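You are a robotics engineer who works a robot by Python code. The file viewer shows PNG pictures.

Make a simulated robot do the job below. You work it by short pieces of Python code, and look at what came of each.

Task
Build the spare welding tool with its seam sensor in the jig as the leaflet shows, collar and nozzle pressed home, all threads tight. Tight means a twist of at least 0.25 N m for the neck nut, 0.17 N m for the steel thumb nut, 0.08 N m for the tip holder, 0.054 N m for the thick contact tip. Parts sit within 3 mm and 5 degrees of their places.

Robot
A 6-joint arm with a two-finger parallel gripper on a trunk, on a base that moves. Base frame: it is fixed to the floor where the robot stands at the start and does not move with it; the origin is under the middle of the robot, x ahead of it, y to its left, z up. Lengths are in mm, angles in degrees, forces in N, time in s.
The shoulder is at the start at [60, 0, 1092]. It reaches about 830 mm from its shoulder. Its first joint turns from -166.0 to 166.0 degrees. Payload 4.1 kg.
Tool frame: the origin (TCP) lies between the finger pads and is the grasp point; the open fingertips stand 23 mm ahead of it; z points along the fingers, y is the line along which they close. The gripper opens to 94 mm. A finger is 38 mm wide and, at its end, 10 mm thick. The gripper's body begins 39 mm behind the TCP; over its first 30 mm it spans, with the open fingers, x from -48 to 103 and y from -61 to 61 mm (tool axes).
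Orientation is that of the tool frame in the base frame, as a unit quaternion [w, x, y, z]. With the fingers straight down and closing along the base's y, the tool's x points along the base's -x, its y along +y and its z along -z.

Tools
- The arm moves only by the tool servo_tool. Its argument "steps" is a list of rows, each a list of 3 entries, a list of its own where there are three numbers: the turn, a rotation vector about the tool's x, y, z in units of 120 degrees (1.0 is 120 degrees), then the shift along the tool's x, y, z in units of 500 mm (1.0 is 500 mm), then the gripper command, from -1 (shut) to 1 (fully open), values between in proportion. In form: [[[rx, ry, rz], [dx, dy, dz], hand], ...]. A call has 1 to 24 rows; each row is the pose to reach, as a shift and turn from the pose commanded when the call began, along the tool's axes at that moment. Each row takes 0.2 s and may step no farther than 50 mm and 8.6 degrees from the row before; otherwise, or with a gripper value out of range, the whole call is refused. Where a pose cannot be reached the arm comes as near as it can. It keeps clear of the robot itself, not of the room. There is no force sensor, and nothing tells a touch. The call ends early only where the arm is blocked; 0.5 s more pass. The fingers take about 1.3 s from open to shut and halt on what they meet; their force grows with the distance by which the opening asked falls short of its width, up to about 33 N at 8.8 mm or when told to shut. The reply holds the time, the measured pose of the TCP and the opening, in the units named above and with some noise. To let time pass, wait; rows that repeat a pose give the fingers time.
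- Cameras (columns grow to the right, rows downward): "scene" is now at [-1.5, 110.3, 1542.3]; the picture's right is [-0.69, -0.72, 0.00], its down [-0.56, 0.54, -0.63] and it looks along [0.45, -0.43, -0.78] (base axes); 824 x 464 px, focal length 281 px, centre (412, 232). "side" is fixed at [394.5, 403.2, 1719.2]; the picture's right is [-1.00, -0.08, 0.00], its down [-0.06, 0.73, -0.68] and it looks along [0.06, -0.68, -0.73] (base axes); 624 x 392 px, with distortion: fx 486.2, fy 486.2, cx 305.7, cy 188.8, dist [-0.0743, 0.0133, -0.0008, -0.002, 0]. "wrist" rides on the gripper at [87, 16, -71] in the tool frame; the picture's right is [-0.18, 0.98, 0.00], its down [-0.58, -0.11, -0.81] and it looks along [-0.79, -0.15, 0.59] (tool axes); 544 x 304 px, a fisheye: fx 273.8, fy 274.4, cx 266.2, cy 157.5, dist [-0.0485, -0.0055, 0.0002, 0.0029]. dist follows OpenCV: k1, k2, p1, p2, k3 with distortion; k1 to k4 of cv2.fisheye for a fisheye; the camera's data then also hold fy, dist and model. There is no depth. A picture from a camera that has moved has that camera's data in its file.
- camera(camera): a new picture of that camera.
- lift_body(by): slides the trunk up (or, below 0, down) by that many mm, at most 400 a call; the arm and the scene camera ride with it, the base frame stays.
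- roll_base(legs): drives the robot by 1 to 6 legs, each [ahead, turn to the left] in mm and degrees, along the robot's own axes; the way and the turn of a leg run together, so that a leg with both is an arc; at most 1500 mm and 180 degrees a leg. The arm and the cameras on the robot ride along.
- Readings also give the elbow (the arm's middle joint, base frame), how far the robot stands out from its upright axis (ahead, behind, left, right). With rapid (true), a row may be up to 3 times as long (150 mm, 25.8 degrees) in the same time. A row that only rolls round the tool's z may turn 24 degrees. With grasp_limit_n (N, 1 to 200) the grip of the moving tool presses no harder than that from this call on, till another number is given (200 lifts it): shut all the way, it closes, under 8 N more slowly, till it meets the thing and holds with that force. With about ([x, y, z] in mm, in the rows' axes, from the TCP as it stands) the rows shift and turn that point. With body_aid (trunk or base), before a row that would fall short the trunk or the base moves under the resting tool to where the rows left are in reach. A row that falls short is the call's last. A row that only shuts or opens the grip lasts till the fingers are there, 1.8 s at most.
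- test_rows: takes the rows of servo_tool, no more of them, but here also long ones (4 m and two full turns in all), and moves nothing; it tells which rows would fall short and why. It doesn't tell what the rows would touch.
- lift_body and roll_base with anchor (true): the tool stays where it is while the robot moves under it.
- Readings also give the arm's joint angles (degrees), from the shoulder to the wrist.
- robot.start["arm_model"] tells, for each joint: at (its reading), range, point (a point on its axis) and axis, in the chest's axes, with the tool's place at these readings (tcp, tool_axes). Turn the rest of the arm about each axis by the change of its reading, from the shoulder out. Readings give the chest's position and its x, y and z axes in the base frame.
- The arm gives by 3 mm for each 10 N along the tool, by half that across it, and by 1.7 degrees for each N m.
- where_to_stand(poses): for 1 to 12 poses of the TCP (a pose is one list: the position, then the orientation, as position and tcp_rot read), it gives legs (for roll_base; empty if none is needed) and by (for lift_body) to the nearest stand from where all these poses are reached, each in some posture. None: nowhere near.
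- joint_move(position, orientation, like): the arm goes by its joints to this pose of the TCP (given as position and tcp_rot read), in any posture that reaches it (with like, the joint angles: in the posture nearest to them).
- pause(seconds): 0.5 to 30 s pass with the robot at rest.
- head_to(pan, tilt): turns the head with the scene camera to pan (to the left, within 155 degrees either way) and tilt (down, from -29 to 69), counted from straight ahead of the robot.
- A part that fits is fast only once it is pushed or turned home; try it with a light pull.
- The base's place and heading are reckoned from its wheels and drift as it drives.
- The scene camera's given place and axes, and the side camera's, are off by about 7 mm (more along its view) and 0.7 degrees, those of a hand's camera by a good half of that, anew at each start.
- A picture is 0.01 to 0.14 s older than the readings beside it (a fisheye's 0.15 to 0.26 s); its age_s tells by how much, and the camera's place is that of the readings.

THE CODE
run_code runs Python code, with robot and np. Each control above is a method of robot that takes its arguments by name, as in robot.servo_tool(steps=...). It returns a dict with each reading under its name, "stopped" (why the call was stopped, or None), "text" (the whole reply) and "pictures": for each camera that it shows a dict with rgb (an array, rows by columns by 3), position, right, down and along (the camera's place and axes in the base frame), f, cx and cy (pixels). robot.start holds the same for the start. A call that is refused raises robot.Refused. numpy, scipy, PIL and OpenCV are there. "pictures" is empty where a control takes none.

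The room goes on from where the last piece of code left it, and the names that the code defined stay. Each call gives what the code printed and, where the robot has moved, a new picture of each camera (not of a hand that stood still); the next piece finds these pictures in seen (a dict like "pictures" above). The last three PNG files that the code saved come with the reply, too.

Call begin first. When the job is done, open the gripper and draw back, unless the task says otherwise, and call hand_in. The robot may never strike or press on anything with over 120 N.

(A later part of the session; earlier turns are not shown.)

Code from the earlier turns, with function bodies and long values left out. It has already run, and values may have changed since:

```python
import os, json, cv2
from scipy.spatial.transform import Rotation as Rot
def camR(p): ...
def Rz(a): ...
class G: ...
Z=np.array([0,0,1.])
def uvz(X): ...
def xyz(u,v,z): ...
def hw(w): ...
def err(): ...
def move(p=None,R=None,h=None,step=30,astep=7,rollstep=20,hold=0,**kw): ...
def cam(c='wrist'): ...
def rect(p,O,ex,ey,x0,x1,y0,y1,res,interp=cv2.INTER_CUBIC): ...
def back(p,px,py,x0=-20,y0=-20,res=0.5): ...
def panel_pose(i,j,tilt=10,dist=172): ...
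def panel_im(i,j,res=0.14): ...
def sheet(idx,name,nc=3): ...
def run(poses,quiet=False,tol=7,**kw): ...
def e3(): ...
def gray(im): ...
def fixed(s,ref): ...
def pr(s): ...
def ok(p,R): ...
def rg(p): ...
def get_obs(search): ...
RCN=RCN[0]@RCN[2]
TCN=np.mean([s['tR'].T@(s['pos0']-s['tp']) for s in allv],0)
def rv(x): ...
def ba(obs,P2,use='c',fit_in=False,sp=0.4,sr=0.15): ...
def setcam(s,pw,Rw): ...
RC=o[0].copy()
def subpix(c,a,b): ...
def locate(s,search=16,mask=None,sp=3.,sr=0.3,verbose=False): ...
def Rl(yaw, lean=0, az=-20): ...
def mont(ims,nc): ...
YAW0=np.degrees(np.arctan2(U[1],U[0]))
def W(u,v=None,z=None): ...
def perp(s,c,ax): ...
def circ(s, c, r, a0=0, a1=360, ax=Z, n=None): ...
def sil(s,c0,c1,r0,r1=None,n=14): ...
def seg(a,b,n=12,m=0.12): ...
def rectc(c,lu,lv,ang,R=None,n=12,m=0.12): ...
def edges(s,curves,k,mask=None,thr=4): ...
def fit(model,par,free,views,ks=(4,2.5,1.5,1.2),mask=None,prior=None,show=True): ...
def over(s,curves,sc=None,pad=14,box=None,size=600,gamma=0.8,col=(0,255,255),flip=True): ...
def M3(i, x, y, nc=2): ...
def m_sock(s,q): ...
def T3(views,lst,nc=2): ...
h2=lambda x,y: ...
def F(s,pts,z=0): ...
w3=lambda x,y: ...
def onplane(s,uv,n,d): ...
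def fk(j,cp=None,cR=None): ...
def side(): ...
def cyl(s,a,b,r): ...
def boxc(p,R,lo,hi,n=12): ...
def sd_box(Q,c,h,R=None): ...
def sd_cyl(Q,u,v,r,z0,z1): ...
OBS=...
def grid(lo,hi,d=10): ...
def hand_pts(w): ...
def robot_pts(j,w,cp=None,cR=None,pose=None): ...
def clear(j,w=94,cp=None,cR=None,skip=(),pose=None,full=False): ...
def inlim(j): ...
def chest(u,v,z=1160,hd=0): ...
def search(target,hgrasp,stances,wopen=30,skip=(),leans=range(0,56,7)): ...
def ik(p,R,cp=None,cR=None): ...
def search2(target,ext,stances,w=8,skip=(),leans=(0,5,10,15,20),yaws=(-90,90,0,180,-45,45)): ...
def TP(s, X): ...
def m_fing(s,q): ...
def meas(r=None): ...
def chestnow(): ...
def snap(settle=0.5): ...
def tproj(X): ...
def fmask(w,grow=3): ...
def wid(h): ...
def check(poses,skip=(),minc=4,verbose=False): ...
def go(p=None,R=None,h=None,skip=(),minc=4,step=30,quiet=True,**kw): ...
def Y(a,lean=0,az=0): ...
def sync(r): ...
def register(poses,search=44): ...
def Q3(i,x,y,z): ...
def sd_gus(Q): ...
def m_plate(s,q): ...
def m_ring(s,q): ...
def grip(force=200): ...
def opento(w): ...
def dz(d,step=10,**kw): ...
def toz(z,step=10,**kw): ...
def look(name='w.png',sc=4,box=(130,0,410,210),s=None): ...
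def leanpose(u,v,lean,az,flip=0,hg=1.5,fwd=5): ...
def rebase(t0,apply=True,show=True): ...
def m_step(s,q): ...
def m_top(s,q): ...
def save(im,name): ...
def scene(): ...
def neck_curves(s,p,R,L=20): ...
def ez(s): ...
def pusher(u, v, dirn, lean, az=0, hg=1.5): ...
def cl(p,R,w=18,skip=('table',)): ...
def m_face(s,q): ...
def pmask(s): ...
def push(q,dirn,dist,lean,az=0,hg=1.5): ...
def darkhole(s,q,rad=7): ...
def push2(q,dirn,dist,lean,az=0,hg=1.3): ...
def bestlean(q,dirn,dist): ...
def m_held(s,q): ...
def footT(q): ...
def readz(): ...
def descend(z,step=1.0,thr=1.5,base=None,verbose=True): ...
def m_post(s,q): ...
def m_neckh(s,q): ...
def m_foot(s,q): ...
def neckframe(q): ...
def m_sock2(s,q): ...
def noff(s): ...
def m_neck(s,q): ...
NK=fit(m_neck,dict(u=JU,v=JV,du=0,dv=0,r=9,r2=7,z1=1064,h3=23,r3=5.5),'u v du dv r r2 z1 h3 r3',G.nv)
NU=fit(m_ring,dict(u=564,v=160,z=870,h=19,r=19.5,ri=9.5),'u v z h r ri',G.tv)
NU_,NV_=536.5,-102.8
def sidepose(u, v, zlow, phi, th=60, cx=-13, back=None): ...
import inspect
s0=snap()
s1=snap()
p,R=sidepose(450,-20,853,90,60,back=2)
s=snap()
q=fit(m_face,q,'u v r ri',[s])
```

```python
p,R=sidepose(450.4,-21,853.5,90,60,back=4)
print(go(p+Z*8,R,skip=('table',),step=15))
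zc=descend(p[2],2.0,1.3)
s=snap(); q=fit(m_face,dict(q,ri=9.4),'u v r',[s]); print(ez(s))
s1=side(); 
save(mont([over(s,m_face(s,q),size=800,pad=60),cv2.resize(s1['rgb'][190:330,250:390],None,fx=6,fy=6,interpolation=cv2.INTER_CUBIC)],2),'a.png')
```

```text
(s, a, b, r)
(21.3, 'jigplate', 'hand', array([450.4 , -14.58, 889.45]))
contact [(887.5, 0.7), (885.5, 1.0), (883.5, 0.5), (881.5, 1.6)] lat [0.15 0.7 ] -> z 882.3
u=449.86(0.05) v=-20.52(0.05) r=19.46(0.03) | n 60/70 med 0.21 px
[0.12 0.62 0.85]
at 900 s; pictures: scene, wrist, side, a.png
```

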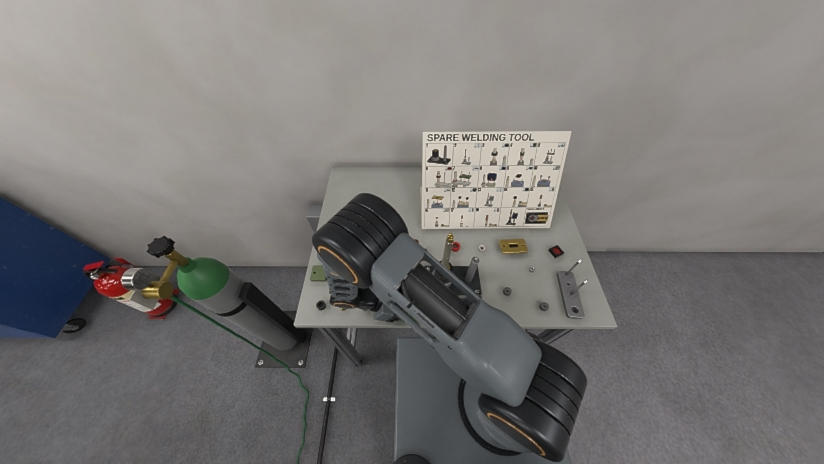

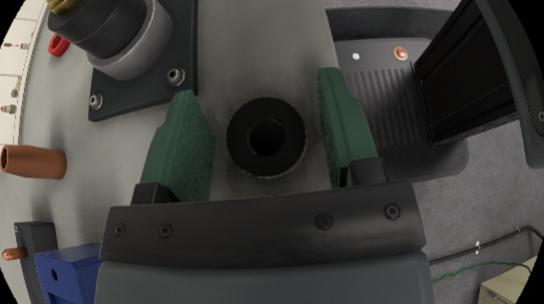

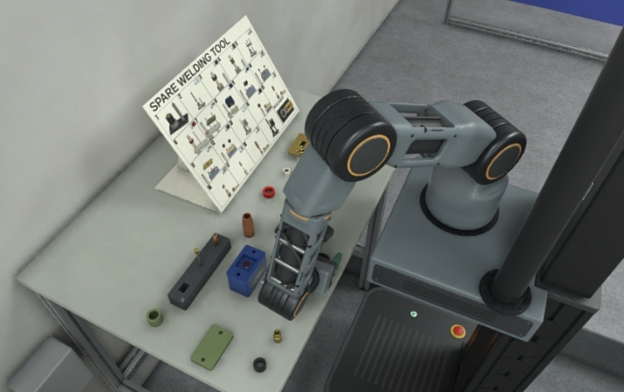

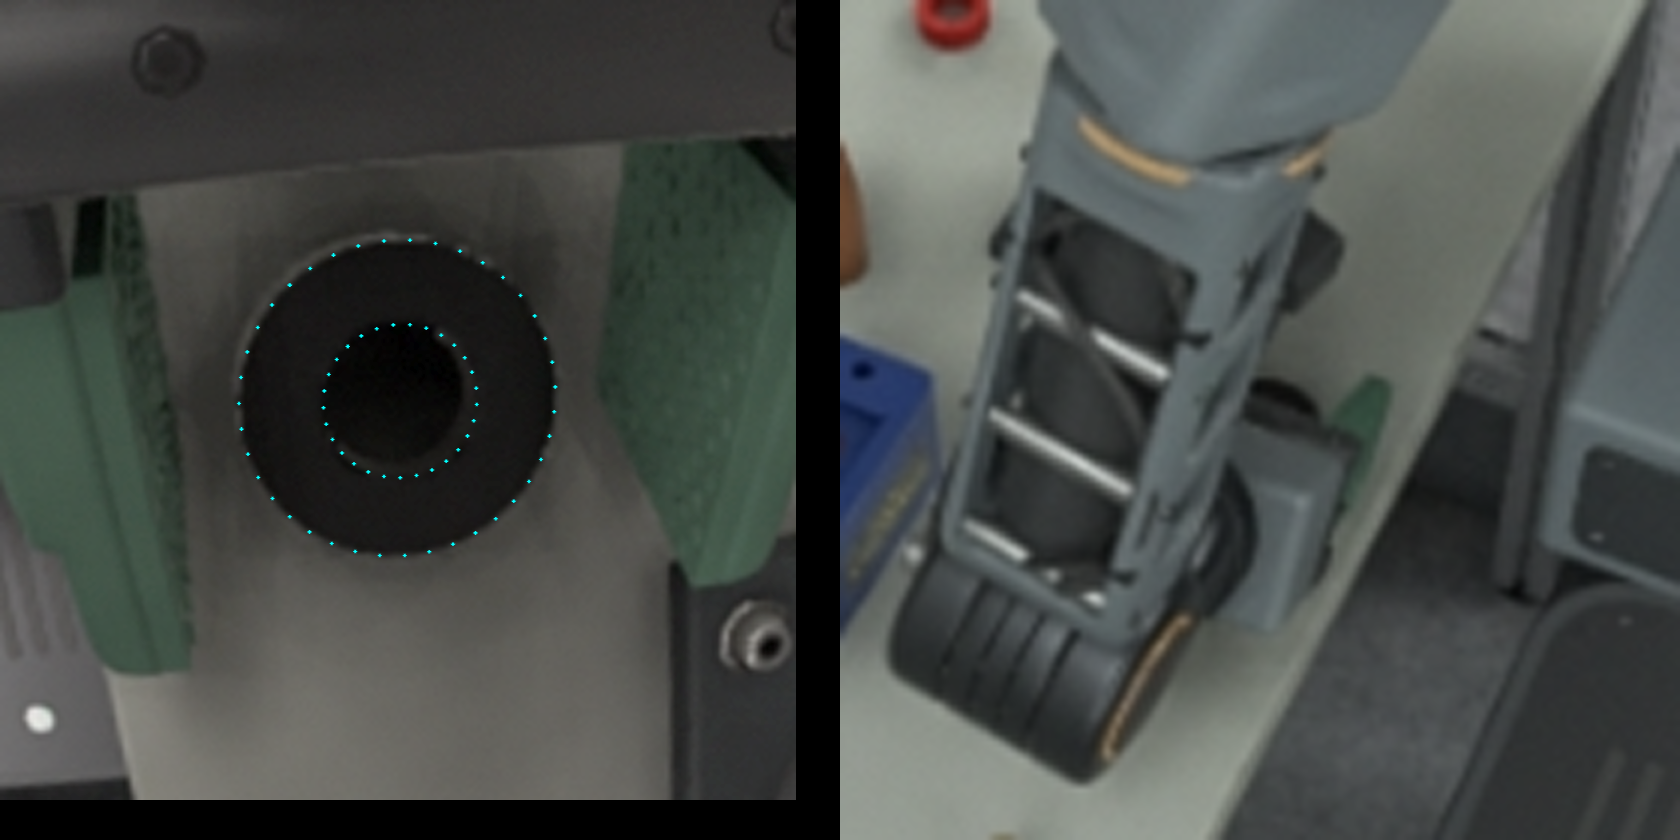

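```python
print(err())
move(G.p+xyz(-0.3,0,-0.7),quiet=True); print(readz(),err()[1])
grip(200); s=snap(); q=fit(m_face,q,'u v r',[s]); print(ez(s),err()[1])
NT=s['eR'].T@(W(q['u'],q['v'],q['z'])-TP(s,[0,0,0])); NA=s['eR'].T@Z; print('nut top centre in tool',NT,NA)
toz(G.p[2]+30,10); s1=snap(); print(ez(s1),err()[1],G.last['width'])
def m_held(s,q):
    c=TP(s,[q['x'],q['y'],q['z']]); Rw=camR(s)@RC.T; ax=Rw@rv([q.get('rx',0),q.get('ry',0),q.get('rz',0)])@q['A']
    return [circ(s,c,q['r'],ax=ax,n=48)]+([circ(s,c,q['ri'],ax=ax,n=30)] if q.get('ri') else [])
HN=dict(x=NT[0],y=NT[1],z=NT[2],r=q['r'],A=NA)
save(mont([over(s,m_held(s,HN),size=800,pad=30,gamma=0.6),over(s1,m_held(s1,HN),size=800,pad=30,gamma=0.6)],2),'a.png')
```

```text
(array([0.39, 0.68, 0.99]), array([ 0.16, -0.24,  0.13]))
[-0.38  0.51 -0.25] [ 0.16 -0.24  0.13]
grip width 38.7 err [ 0.1   0.23 -0.41]
u=449.44(0.07) v=-20.11(0.04) r=19.43(0.04) | n 43/70 med 0.14 px
[-0.52 -0.14 -0.63] [ 0.16 -0.24  0.13]
nut top centre in tool [-8.2   0.36 11.03] [ 0.87 -0.   -0.5 ]
[ 0.52  0.35 -0.93] [ 0.16 -0.24  0.13] 38.7
at 904 s; pictures: scene, wrist, side, a.png
```

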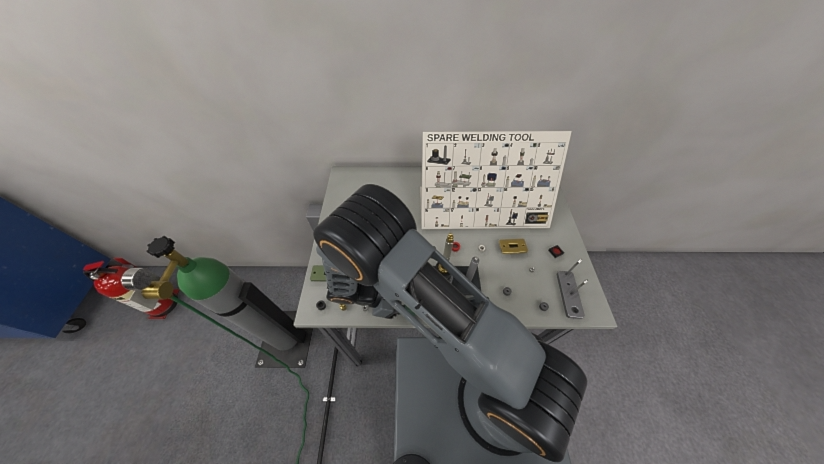

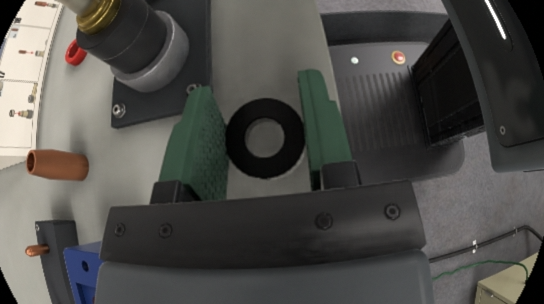

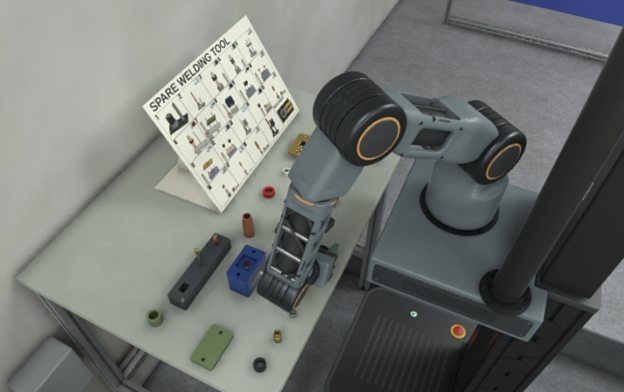

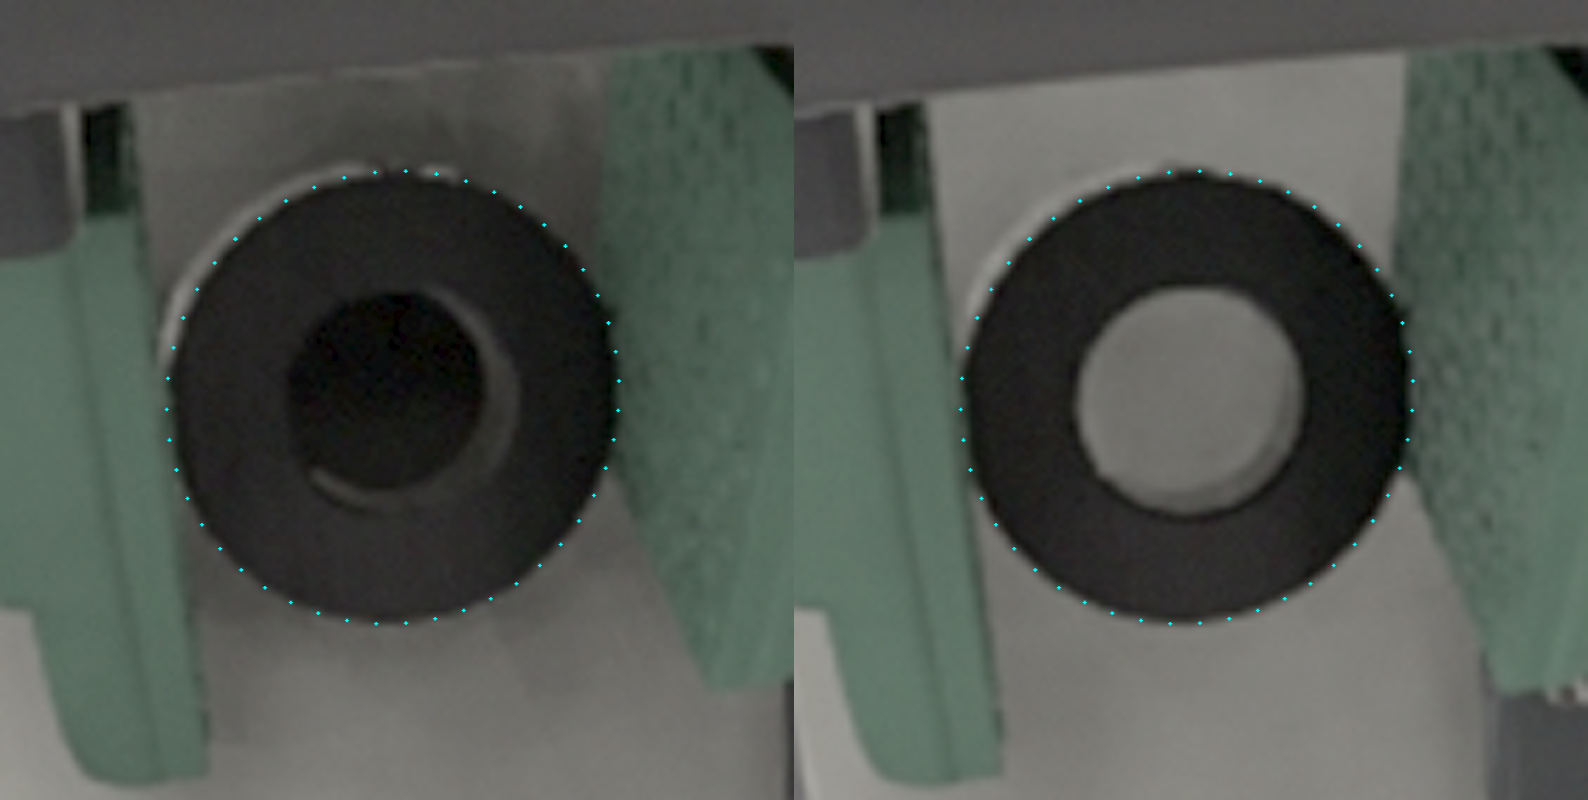

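```python
def SR(phi,th=60): return Y(phi,th,phi+180)
def at(Pt,u,v,z,R): return xyz(u,v,z)-R@np.asarray(Pt,float)
def ringpts(c,A,r,h0,h1):
    a=np.cross(A,[0,1,0]); a/=np.linalg.norm(a); b=np.cross(A,a); t=np.linspace(0,2*np.pi,12,endpoint=False)
    return np.vstack([c+A*h+r*(np.cos(t)[:,None]*a+np.sin(t)[:,None]*b) for h in(h0,h1)])
G.held=ringpts(NT,NA,20,0,-18)
R=SR(90); print(go(at(NT,450,-20,1125,R),R))
R=SR(130); print(go(at(NT,NU_,NV_,1125,R),R))
s=snap(); print(ez(s),NK)
def m_ntop(s,q):
    a=lambda z:W(q['u'],q['v'],z)
    return [circ(s,a(1086),5.3,n=24),circ(s,a(1078),7,n=24),circ(s,a(1063),9,n=24)]
save(mont([over(s,[],box=(215,90,320,190),size=900,gamma=0.6),over(s,m_held(s,HN)+m_ntop(s,dict(u=NU_,v=NV_)),box=(215,90,320,190),size=900,gamma=0.6)],2),'a.png')
```

```text
(36.9, 'sensor', 'hand', array([450.11, -14.58, 922.69]))
(21.0, 'neck', 'held', array([ 516.69,  -81.62, 1137.62]))
[-0.15 -1.33  0.83] {'u': 536.6662232112909, 'v': -102.77898526739128, 'du': 0.11810430195595466, 'dv': -0.23340068551264034, 'r': 8.917668881118296, 'r2': 7.087692109354638, 'z1': 1062.3065473466881, 'h3': 23.08182020121716, 'r3': 5.094814336084819}
at 908 s; pictures: scene, wrist, side, a.png
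```

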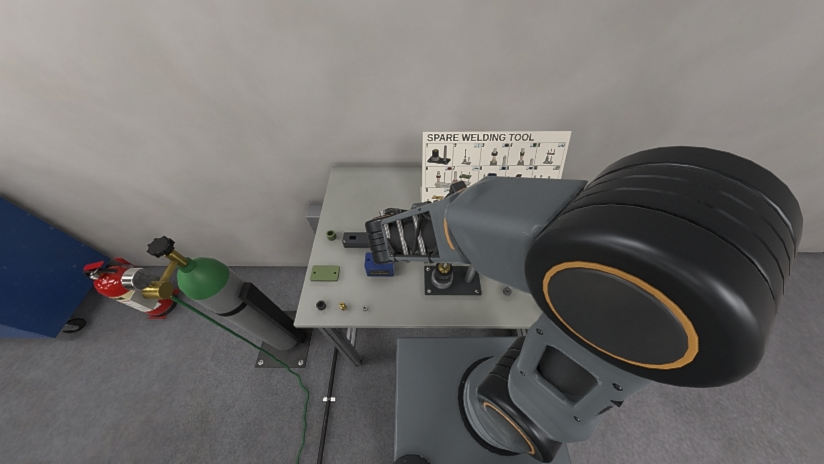

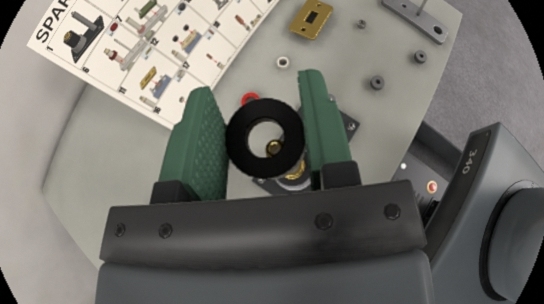

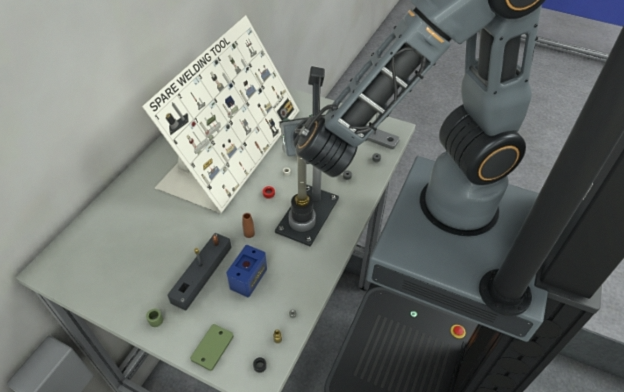

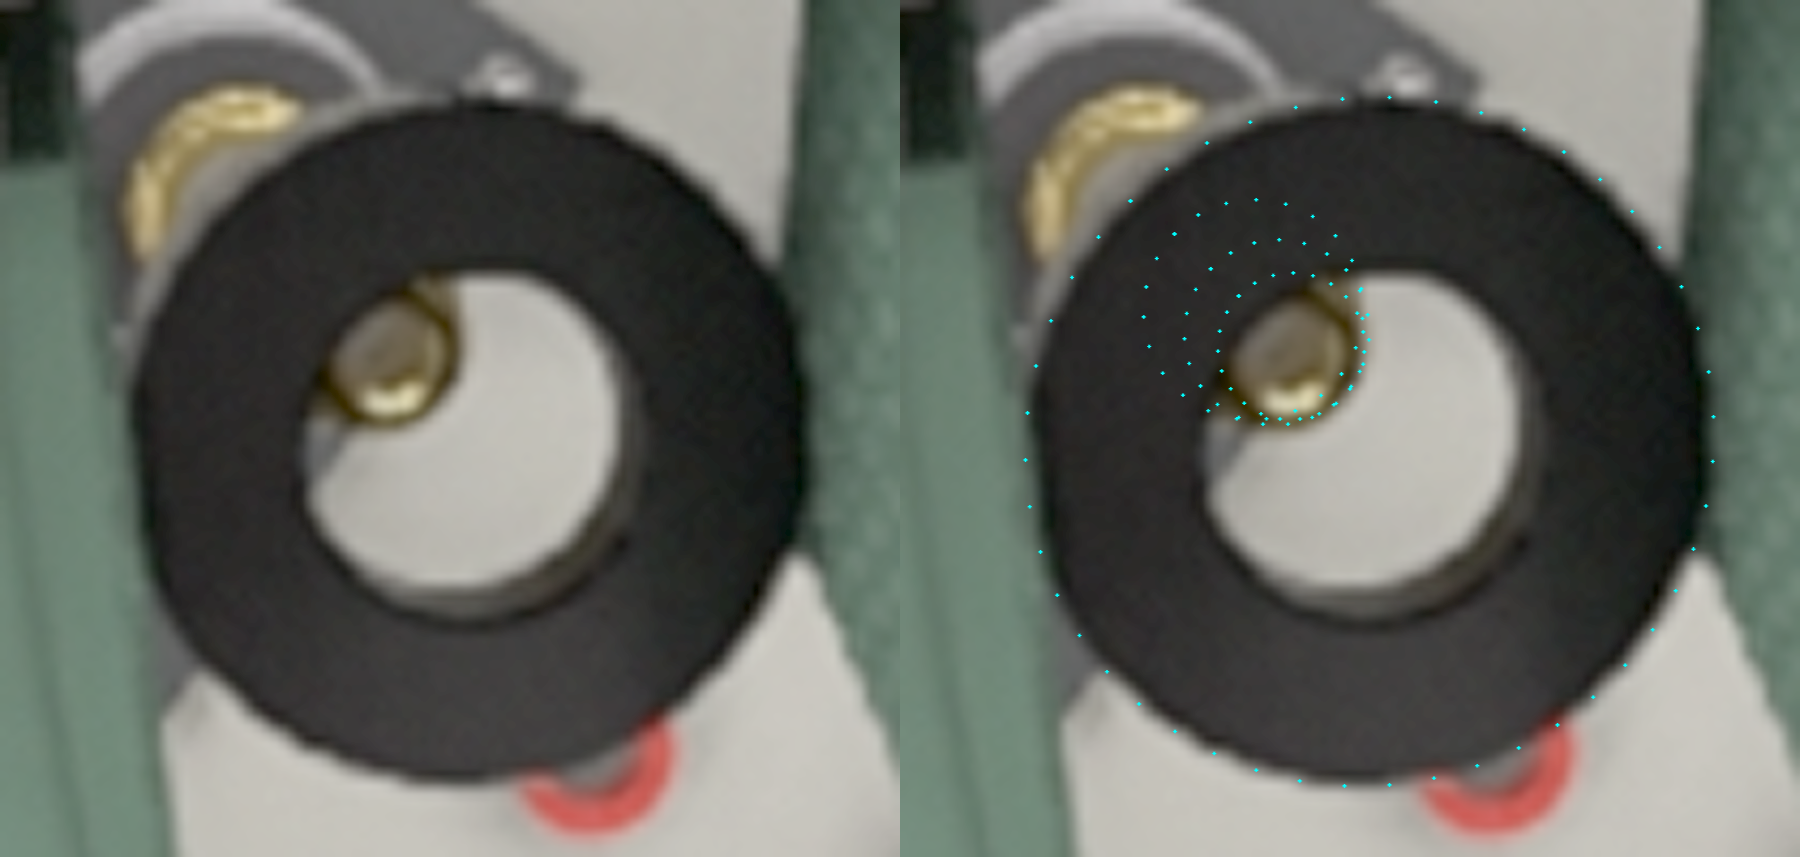

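```python
def ntop(): return uvz(G.p+G.R@NT)
dz(1086-ntop()[2],10); s=snap(); print(ez(s),ntop())
dz(1074-ntop()[2],6); s1=snap(); print(ez(s1),ntop())
B=(235,108,297,170)
save(mont([over(a,c,box=B,size=700,gamma=0.6) for a in(s,s1) for c in([],m_held(a,dict(HN,ri=10))+m_ntop(a,dict(u=NU_,v=NV_)))],2),'a.png')
```

```text
[-1.18 -0.19  1.27] [ 536.5 -102.8 1086. ]
[ 0.5  -1.38  1.08] [ 536.5 -102.8 1074. ]
at 911 s; pictures: scene, wrist, side, a.png
```

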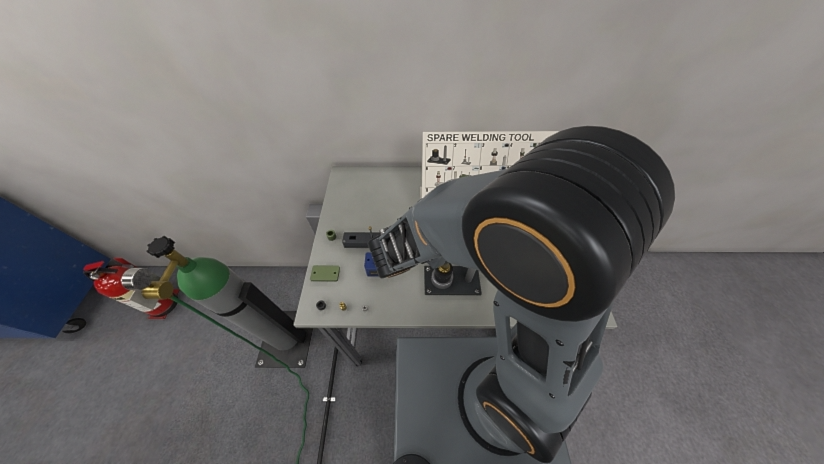

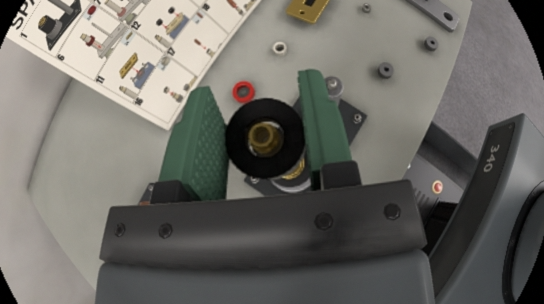

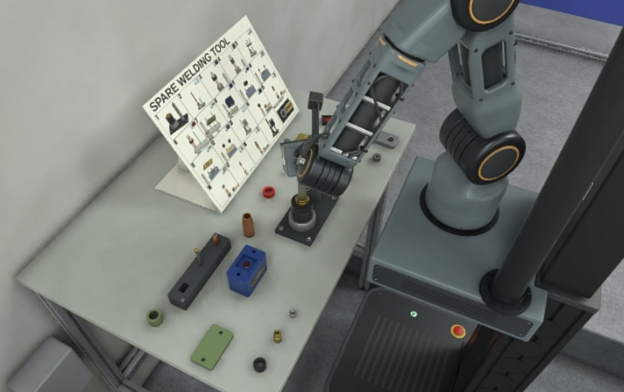

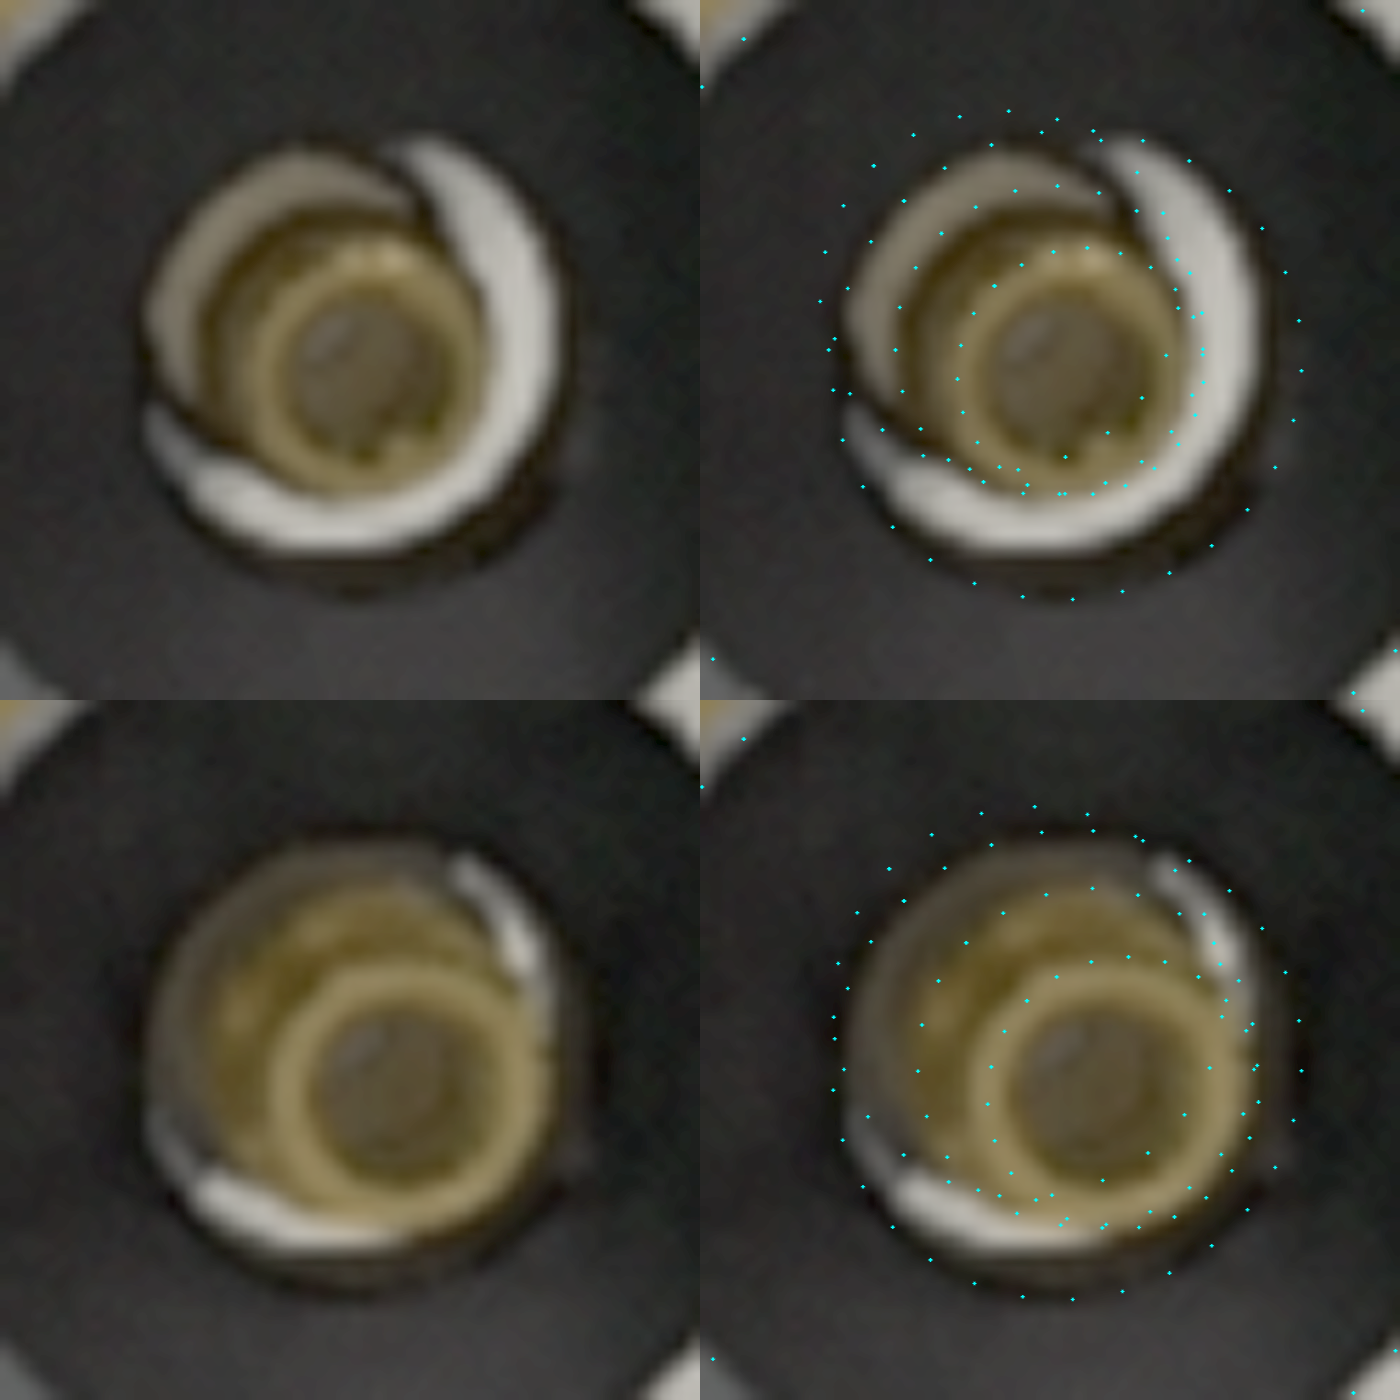

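```python
for a in (s,s1):
    qq=fit(m_top,dict(u=NU_,v=NV_,z=1086,r=5.8,ri=4),'u v r ri',[a],ks=(2,1.5,1.2)); 
    print('nut axis',uvz(TP(a,NT)))
zc=descend(G.p[2]-20,2.0,1.3)
s2=snap(); print(ez(s2),ntop(),err()[1])
save(mont([over(s2,c,box=(215,90,320,190),size=700,gamma=0.6) for c in([],m_held(s2,dict(HN,ri=10)))],2),'a.png')
```

```text
u=537.07(0.05) v=-103.10(0.06) r=6.07(0.05) ri=4.69(0.06) | n 73/90 med 0.34 px
nut axis [ 535.77 -102.87 1086.84]
u=535.90(0.03) v=-103.23(0.03) r=5.26(0.03) ri=3.84(0.03) | n 84/90 med 0.14 px
nut axis [ 536.89 -103.67 1074.72]
free [(1076.6, -0.5), (1074.6, -0.8), (1072.6, -0.1), (1070.6, 0.7), (1068.6, 0.7), (1066.6, 1.0)] lat [ 0.38 -0.15]
[ 0.38 -0.15  1.68] [ 536.5 -102.8 1054. ] [ 0.11 -0.08  0.24]
at 923 s; pictures: scene, wrist, side, a.png
```

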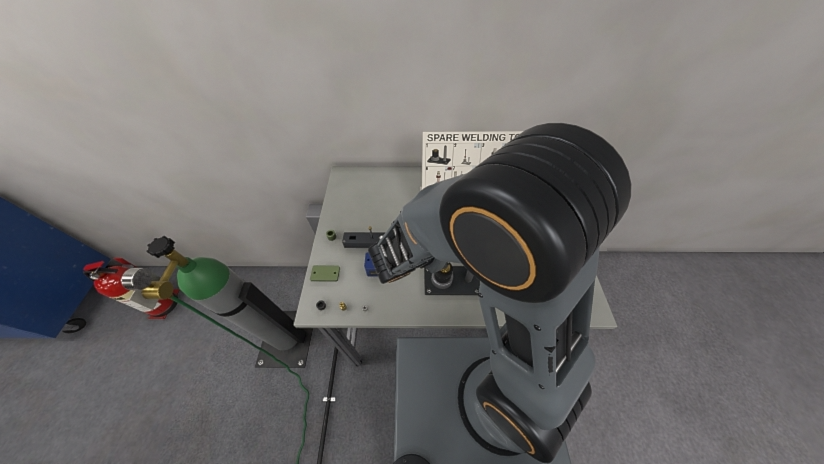

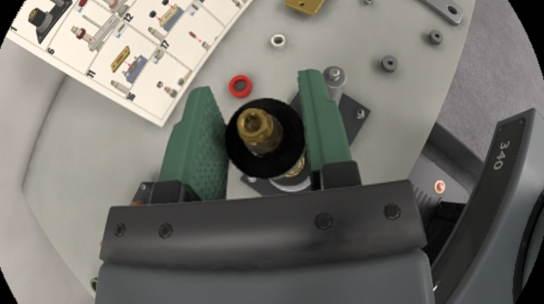

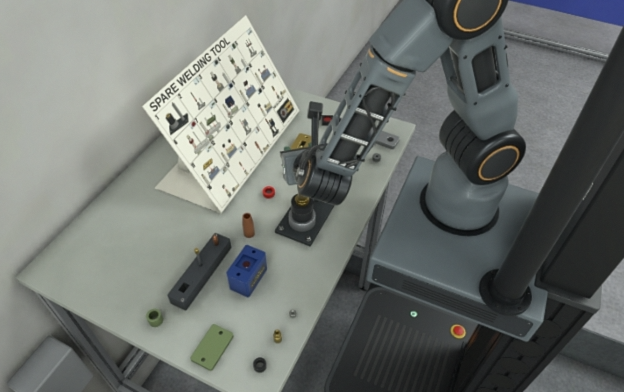

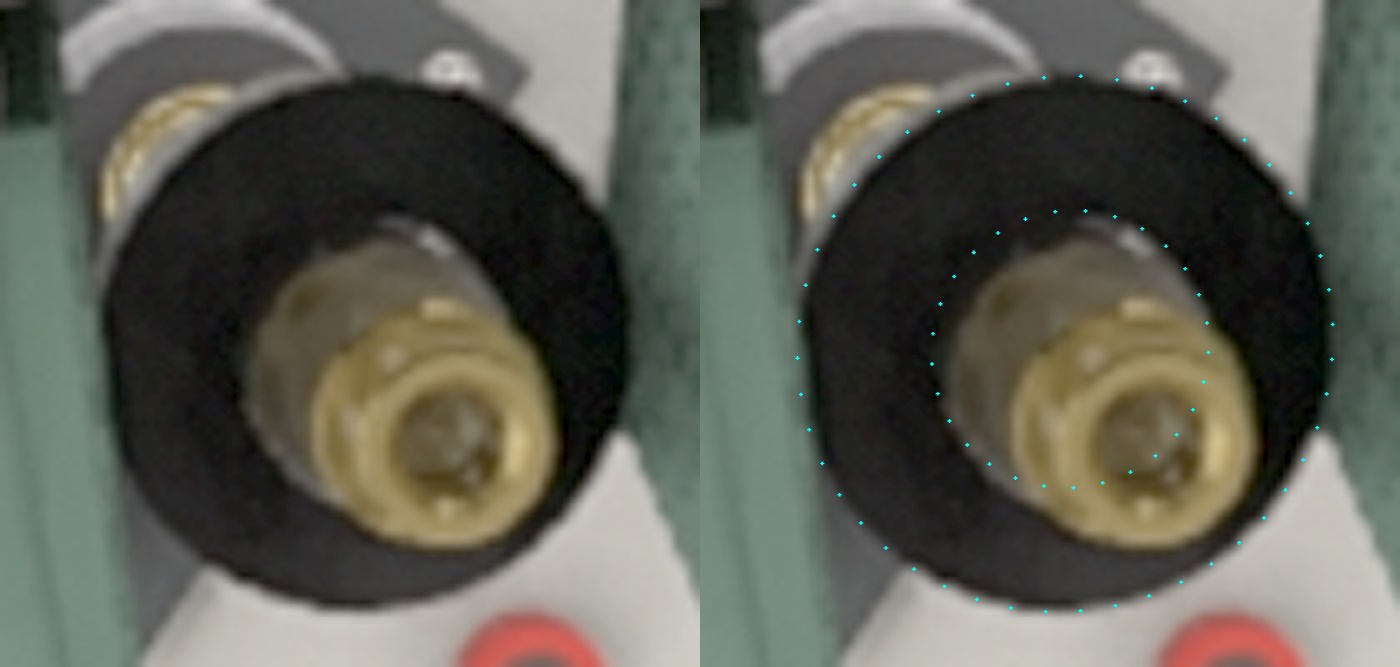

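```python
for z in (1030,1005,985,972):
    c=go(G.p+Z*(z-ntop()[2]),skip=(),minc=-30,step=8); e=readz(); print(z,e,err()[1],cl(G.p,G.R,39,skip=('jig',)))
    if e[2]>3: break
s=snap(); s1=side()
save(mont([over(s,[],box=(100,0,420,240),size=900,gamma=0.6),cv2.resize(s1['rgb'][110:250,240:380],None,fx=6,fy=6,interpolation=cv2.INTER_CUBIC)],2),'a.png')
```

```text
1030 [ 1.34 -0.34 -0.09] [ 0.11 -0.08  0.24] [(10.2, 'neck', 'hand'), (56.2, 'post', 'hand'), (99.8, 'box', 'hand')]
1005 [0.07 0.44 1.03] [ 0.15 -0.12  0.16] [(10.2, 'neck', 'hand'), (44.2, 'post', 'hand'), (92.3, 'box', 'hand')]
985 [-0.76 -0.29  0.79] [-0.07 -0.16  0.17] [(10.2, 'neck', 'hand'), (34.9, 'post', 'hand'), (82.3, 'box', 'wrist')]
972 [-0.38  0.27  2.15] [-0.07 -0.16  0.17] [(10.2, 'neck', 'hand'), (30.1, 'post', 'hand'), (73.7, 'box', 'wrist')]
at 929 s; pictures: scene, wrist, side, a.png
```

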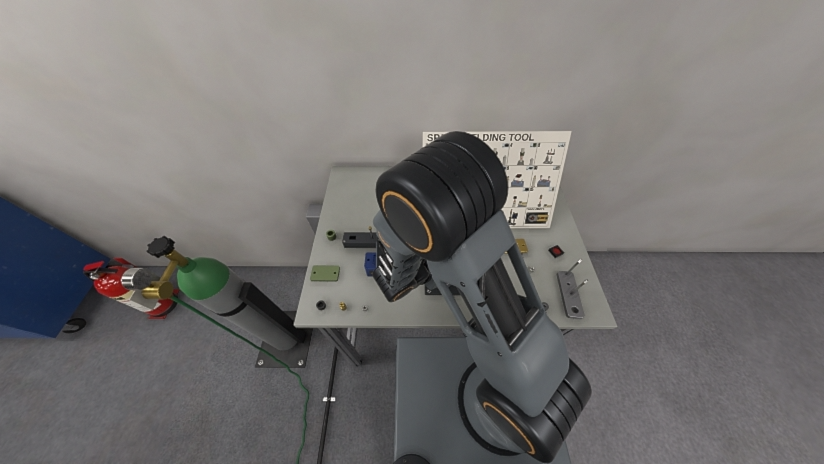

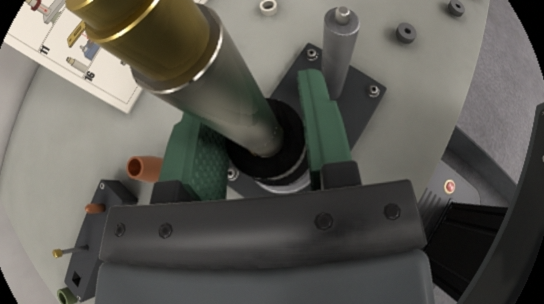

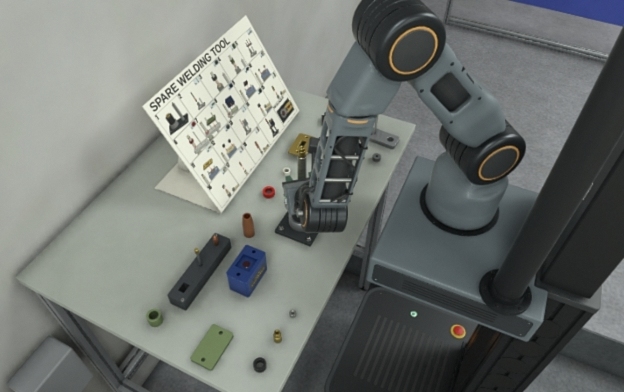

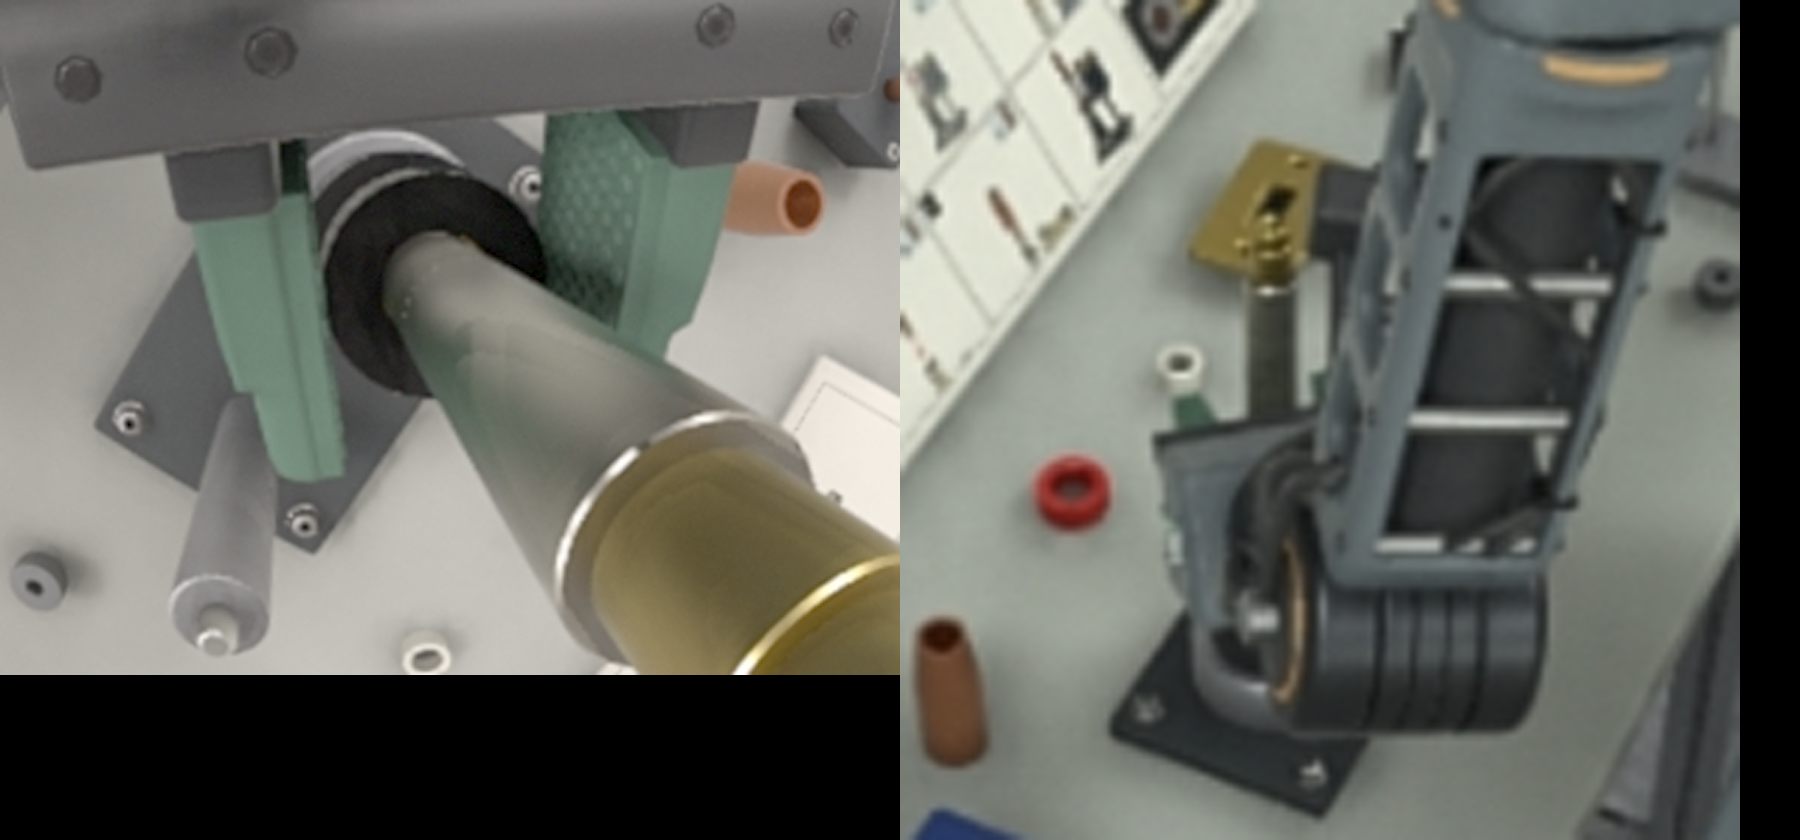

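```python
for i in range(14):
    dz(-2 if ntop()[2]>961 else -1,tol=12); e=readz(); print(round(ntop()[2],1),e,err()[1])
    if e[2]>3.0: break
s=snap(); s1=side()
save(mont([over(s,m_held(s,HN),box=(200,80,330,200),size=840,gamma=0.6),cv2.resize(s1['rgb'][110:250,240:380],None,fx=6,fy=6,interpolation=cv2.INTER_CUBIC)],2),'a.png')
```

```text
970.0 [ 0.9  -0.51  2.31] [-0.07 -0.16  0.17]
968.0 [ 0.34 -0.26  1.24] [-0.07 -0.16  0.17]
966.0 [ 0.41 -0.22  0.14] [-0.07 -0.16  0.17]
964.0 [ 0.23 -1.31  0.97] [ 0.15 -0.12  0.16]
962.0 [0.09 0.09 0.84] [ 0.15 -0.12  0.16]
960.0 [ 0.46 -1.38  0.49] [ 0.15 -0.12  0.16]
959.0 [ 1.02 -0.72  0.96] [ 0.15 -0.12  0.16]
958.0 [ 0.25  0.61 -0.18] [ 0.15 -0.12  0.16]
957.0 [0.57 0.04 0.77] [ 0.15 -0.12  0.16]
956.0 [-0.31 -0.64 -1.23] [ 0.04 -0.11  0.05]
955.0 [-0.3  -0.64 -0.23] [ 0.04 -0.11  0.05]
954.0 [-0.32 -0.6   0.72] [ 0.05 -0.17  0.27]
953.0 [ 0.22 -0.34  2.44] [ 0.03 -0.03  0.19]
952.0 [0.22 0.02 3.53] [-0.15 -0.1   0.12]
at 944 s; pictures: scene, wrist, side, a.png
```

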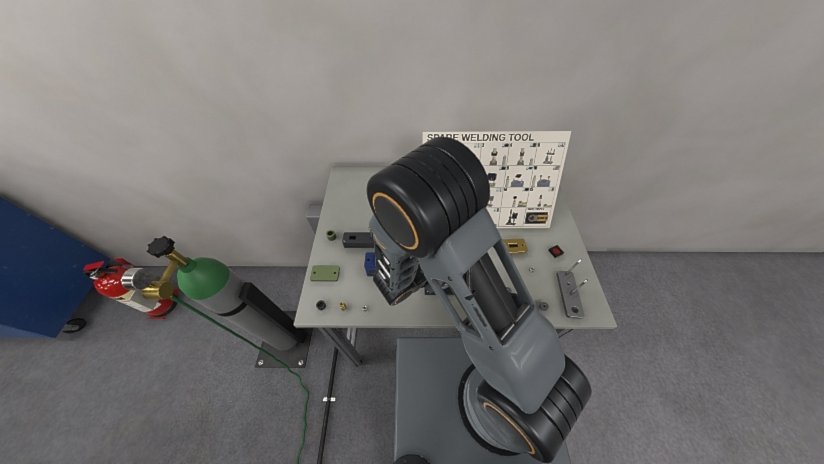

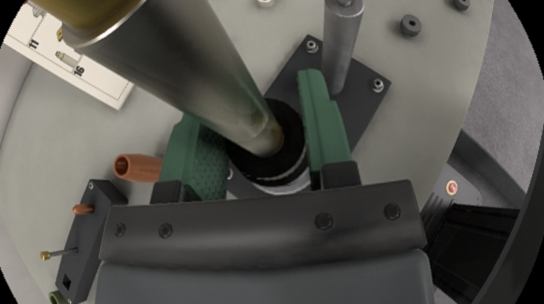

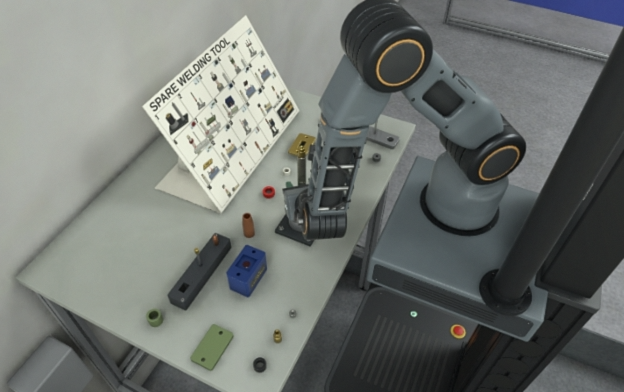

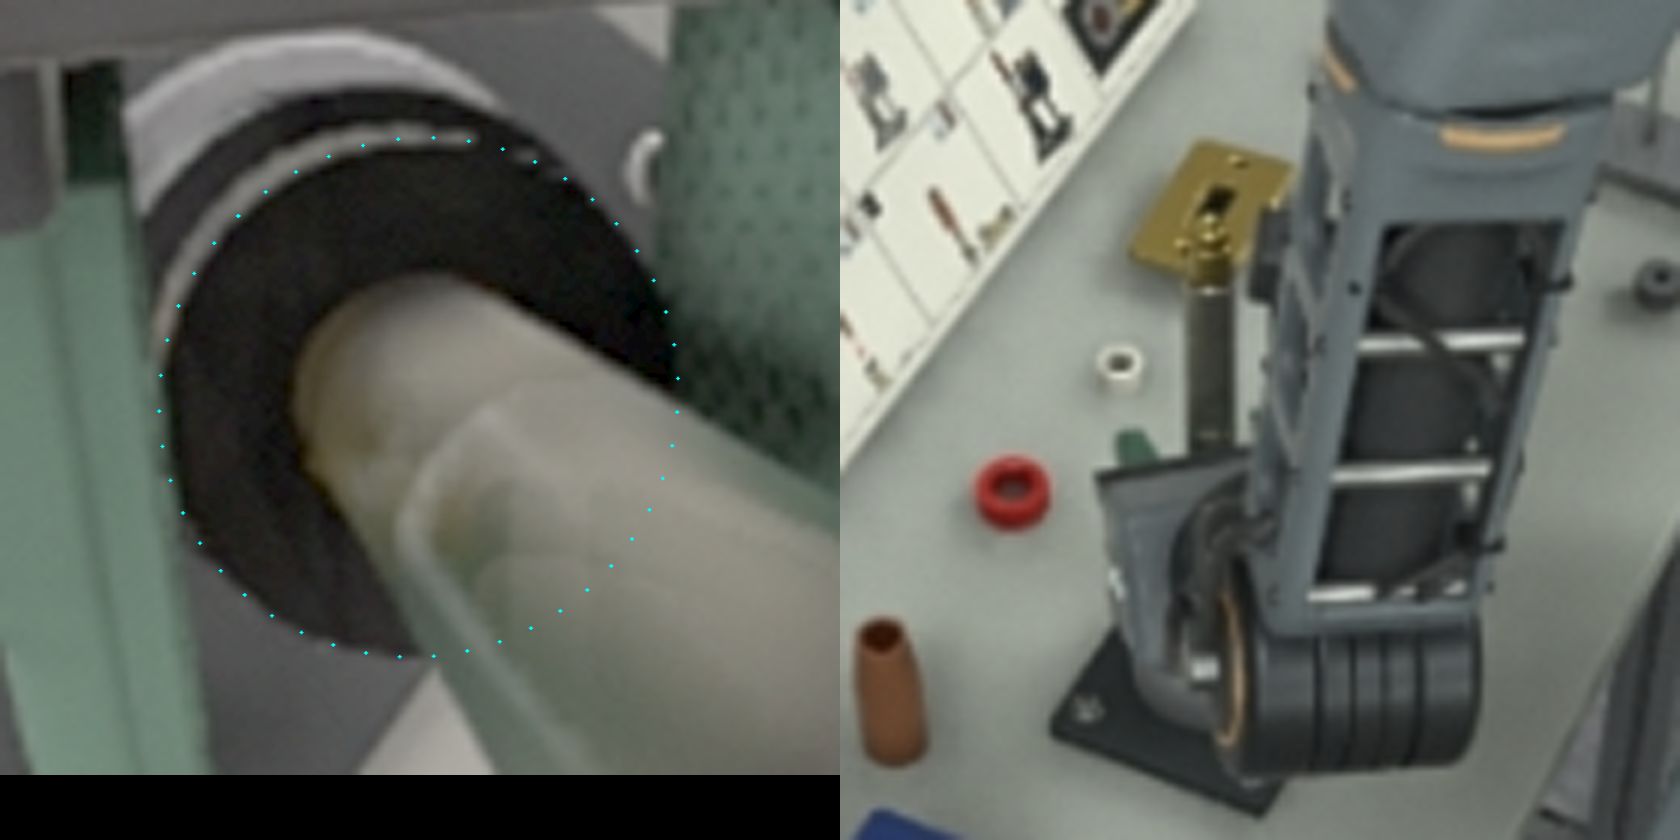

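```python
def phinow(): 
    y=G.R[:,1]; return (np.degrees(np.arctan2(y[1],y[0]))-90-YAW0+180)%360-180
def turn(d,ax,dzz=0,astep=7,**kw):
    c=xyz(ax[0],ax[1],0); n=int(max(1,np.ceil(abs(d)/astep-1e-9))); p0,R0=G.p.copy(),G.R.copy(); ps=[]
    for i in range(1,n+1):
        Q=Rz(d*i/n); ps.append((c+Q@(p0-c)+Z*dzz*i/n,Q@R0,G.h))
    return run(ps,quiet=True,tol=12,**kw)
def state():
    G.last=robot.pause(seconds=0.5); c=cam(); pos0=G.DR@c['position']+G.Dt; eR=G.DR@camR(c)@RCN.T
    e=uvz((meas()[0]+pos0-eR@TCN)/2-G.p); a=uvz(Rot.from_matrix(eR@G.R.T).as_rotvec(degrees=True)); a2=uvz(err()[1])
    return e,(a+a2)/2
dz(1.5,tol=12,grasp_limit_n=16); print(state(),G.last['width'],phinow())
AX=(NU_,NV_)
while phinow()>3:
    turn(-14,AX); e,a=state(); print(round(phinow()),'top',round(ntop()[2]+e[2],1),e,a,G.last['width'])
    if abs(a[2])>0.9: break
s=snap(); s1=side()
save(mont([over(s,m_held(s,HN),box=(200,80,330,200),size=840,gamma=0.6),cv2.resize(s1['rgb'][110:250,240:380],None,fx=6,fy=6,interpolation=cv2.INTER_CUBIC)],2),'a.png')
```

```text
(array([ 0.19, -0.07,  1.77]), array([-0.21, -0.32,  0.3 ])) 39.0 130.0
116 top 955.2 [-0.99 -0.88  1.7 ] [-0.14 -0.24  0.46] 39.0
102 top 955.2 [-0.39  0.16  1.74] [-0.02 -0.22  0.04] 39.0
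88 top 954.6 [-0.7   0.74  1.1 ] [ 0.02 -0.05  0.19] 39.0
74 top 955.3 [-0.23 -0.15  1.78] [-0.11 -0.02  0.04] 39.0
60 top 955.8 [-0.46  0.01  2.3 ] [-0.29  0.13  0.2 ] 39.0
46 top 954.9 [-0.5  -0.4   1.42] [-0.15  0.12  0.15] 39.0
32 top 954.8 [-0.91  0.29  1.28] [-0.04  0.22  0.39] 38.8
18 top 956.1 [-0.32  1.02  2.59] [-0.05  0.32  0.46] 38.8
4 top 955.0 [-0.43  0.74  1.47] [-0.01  0.27  0.42] 38.8
-10 top 954.8 [0.45 0.98 1.28] [-0.04 -0.09  0.25] 39.0
at 958 s; pictures: scene, wrist, side, a.png
```

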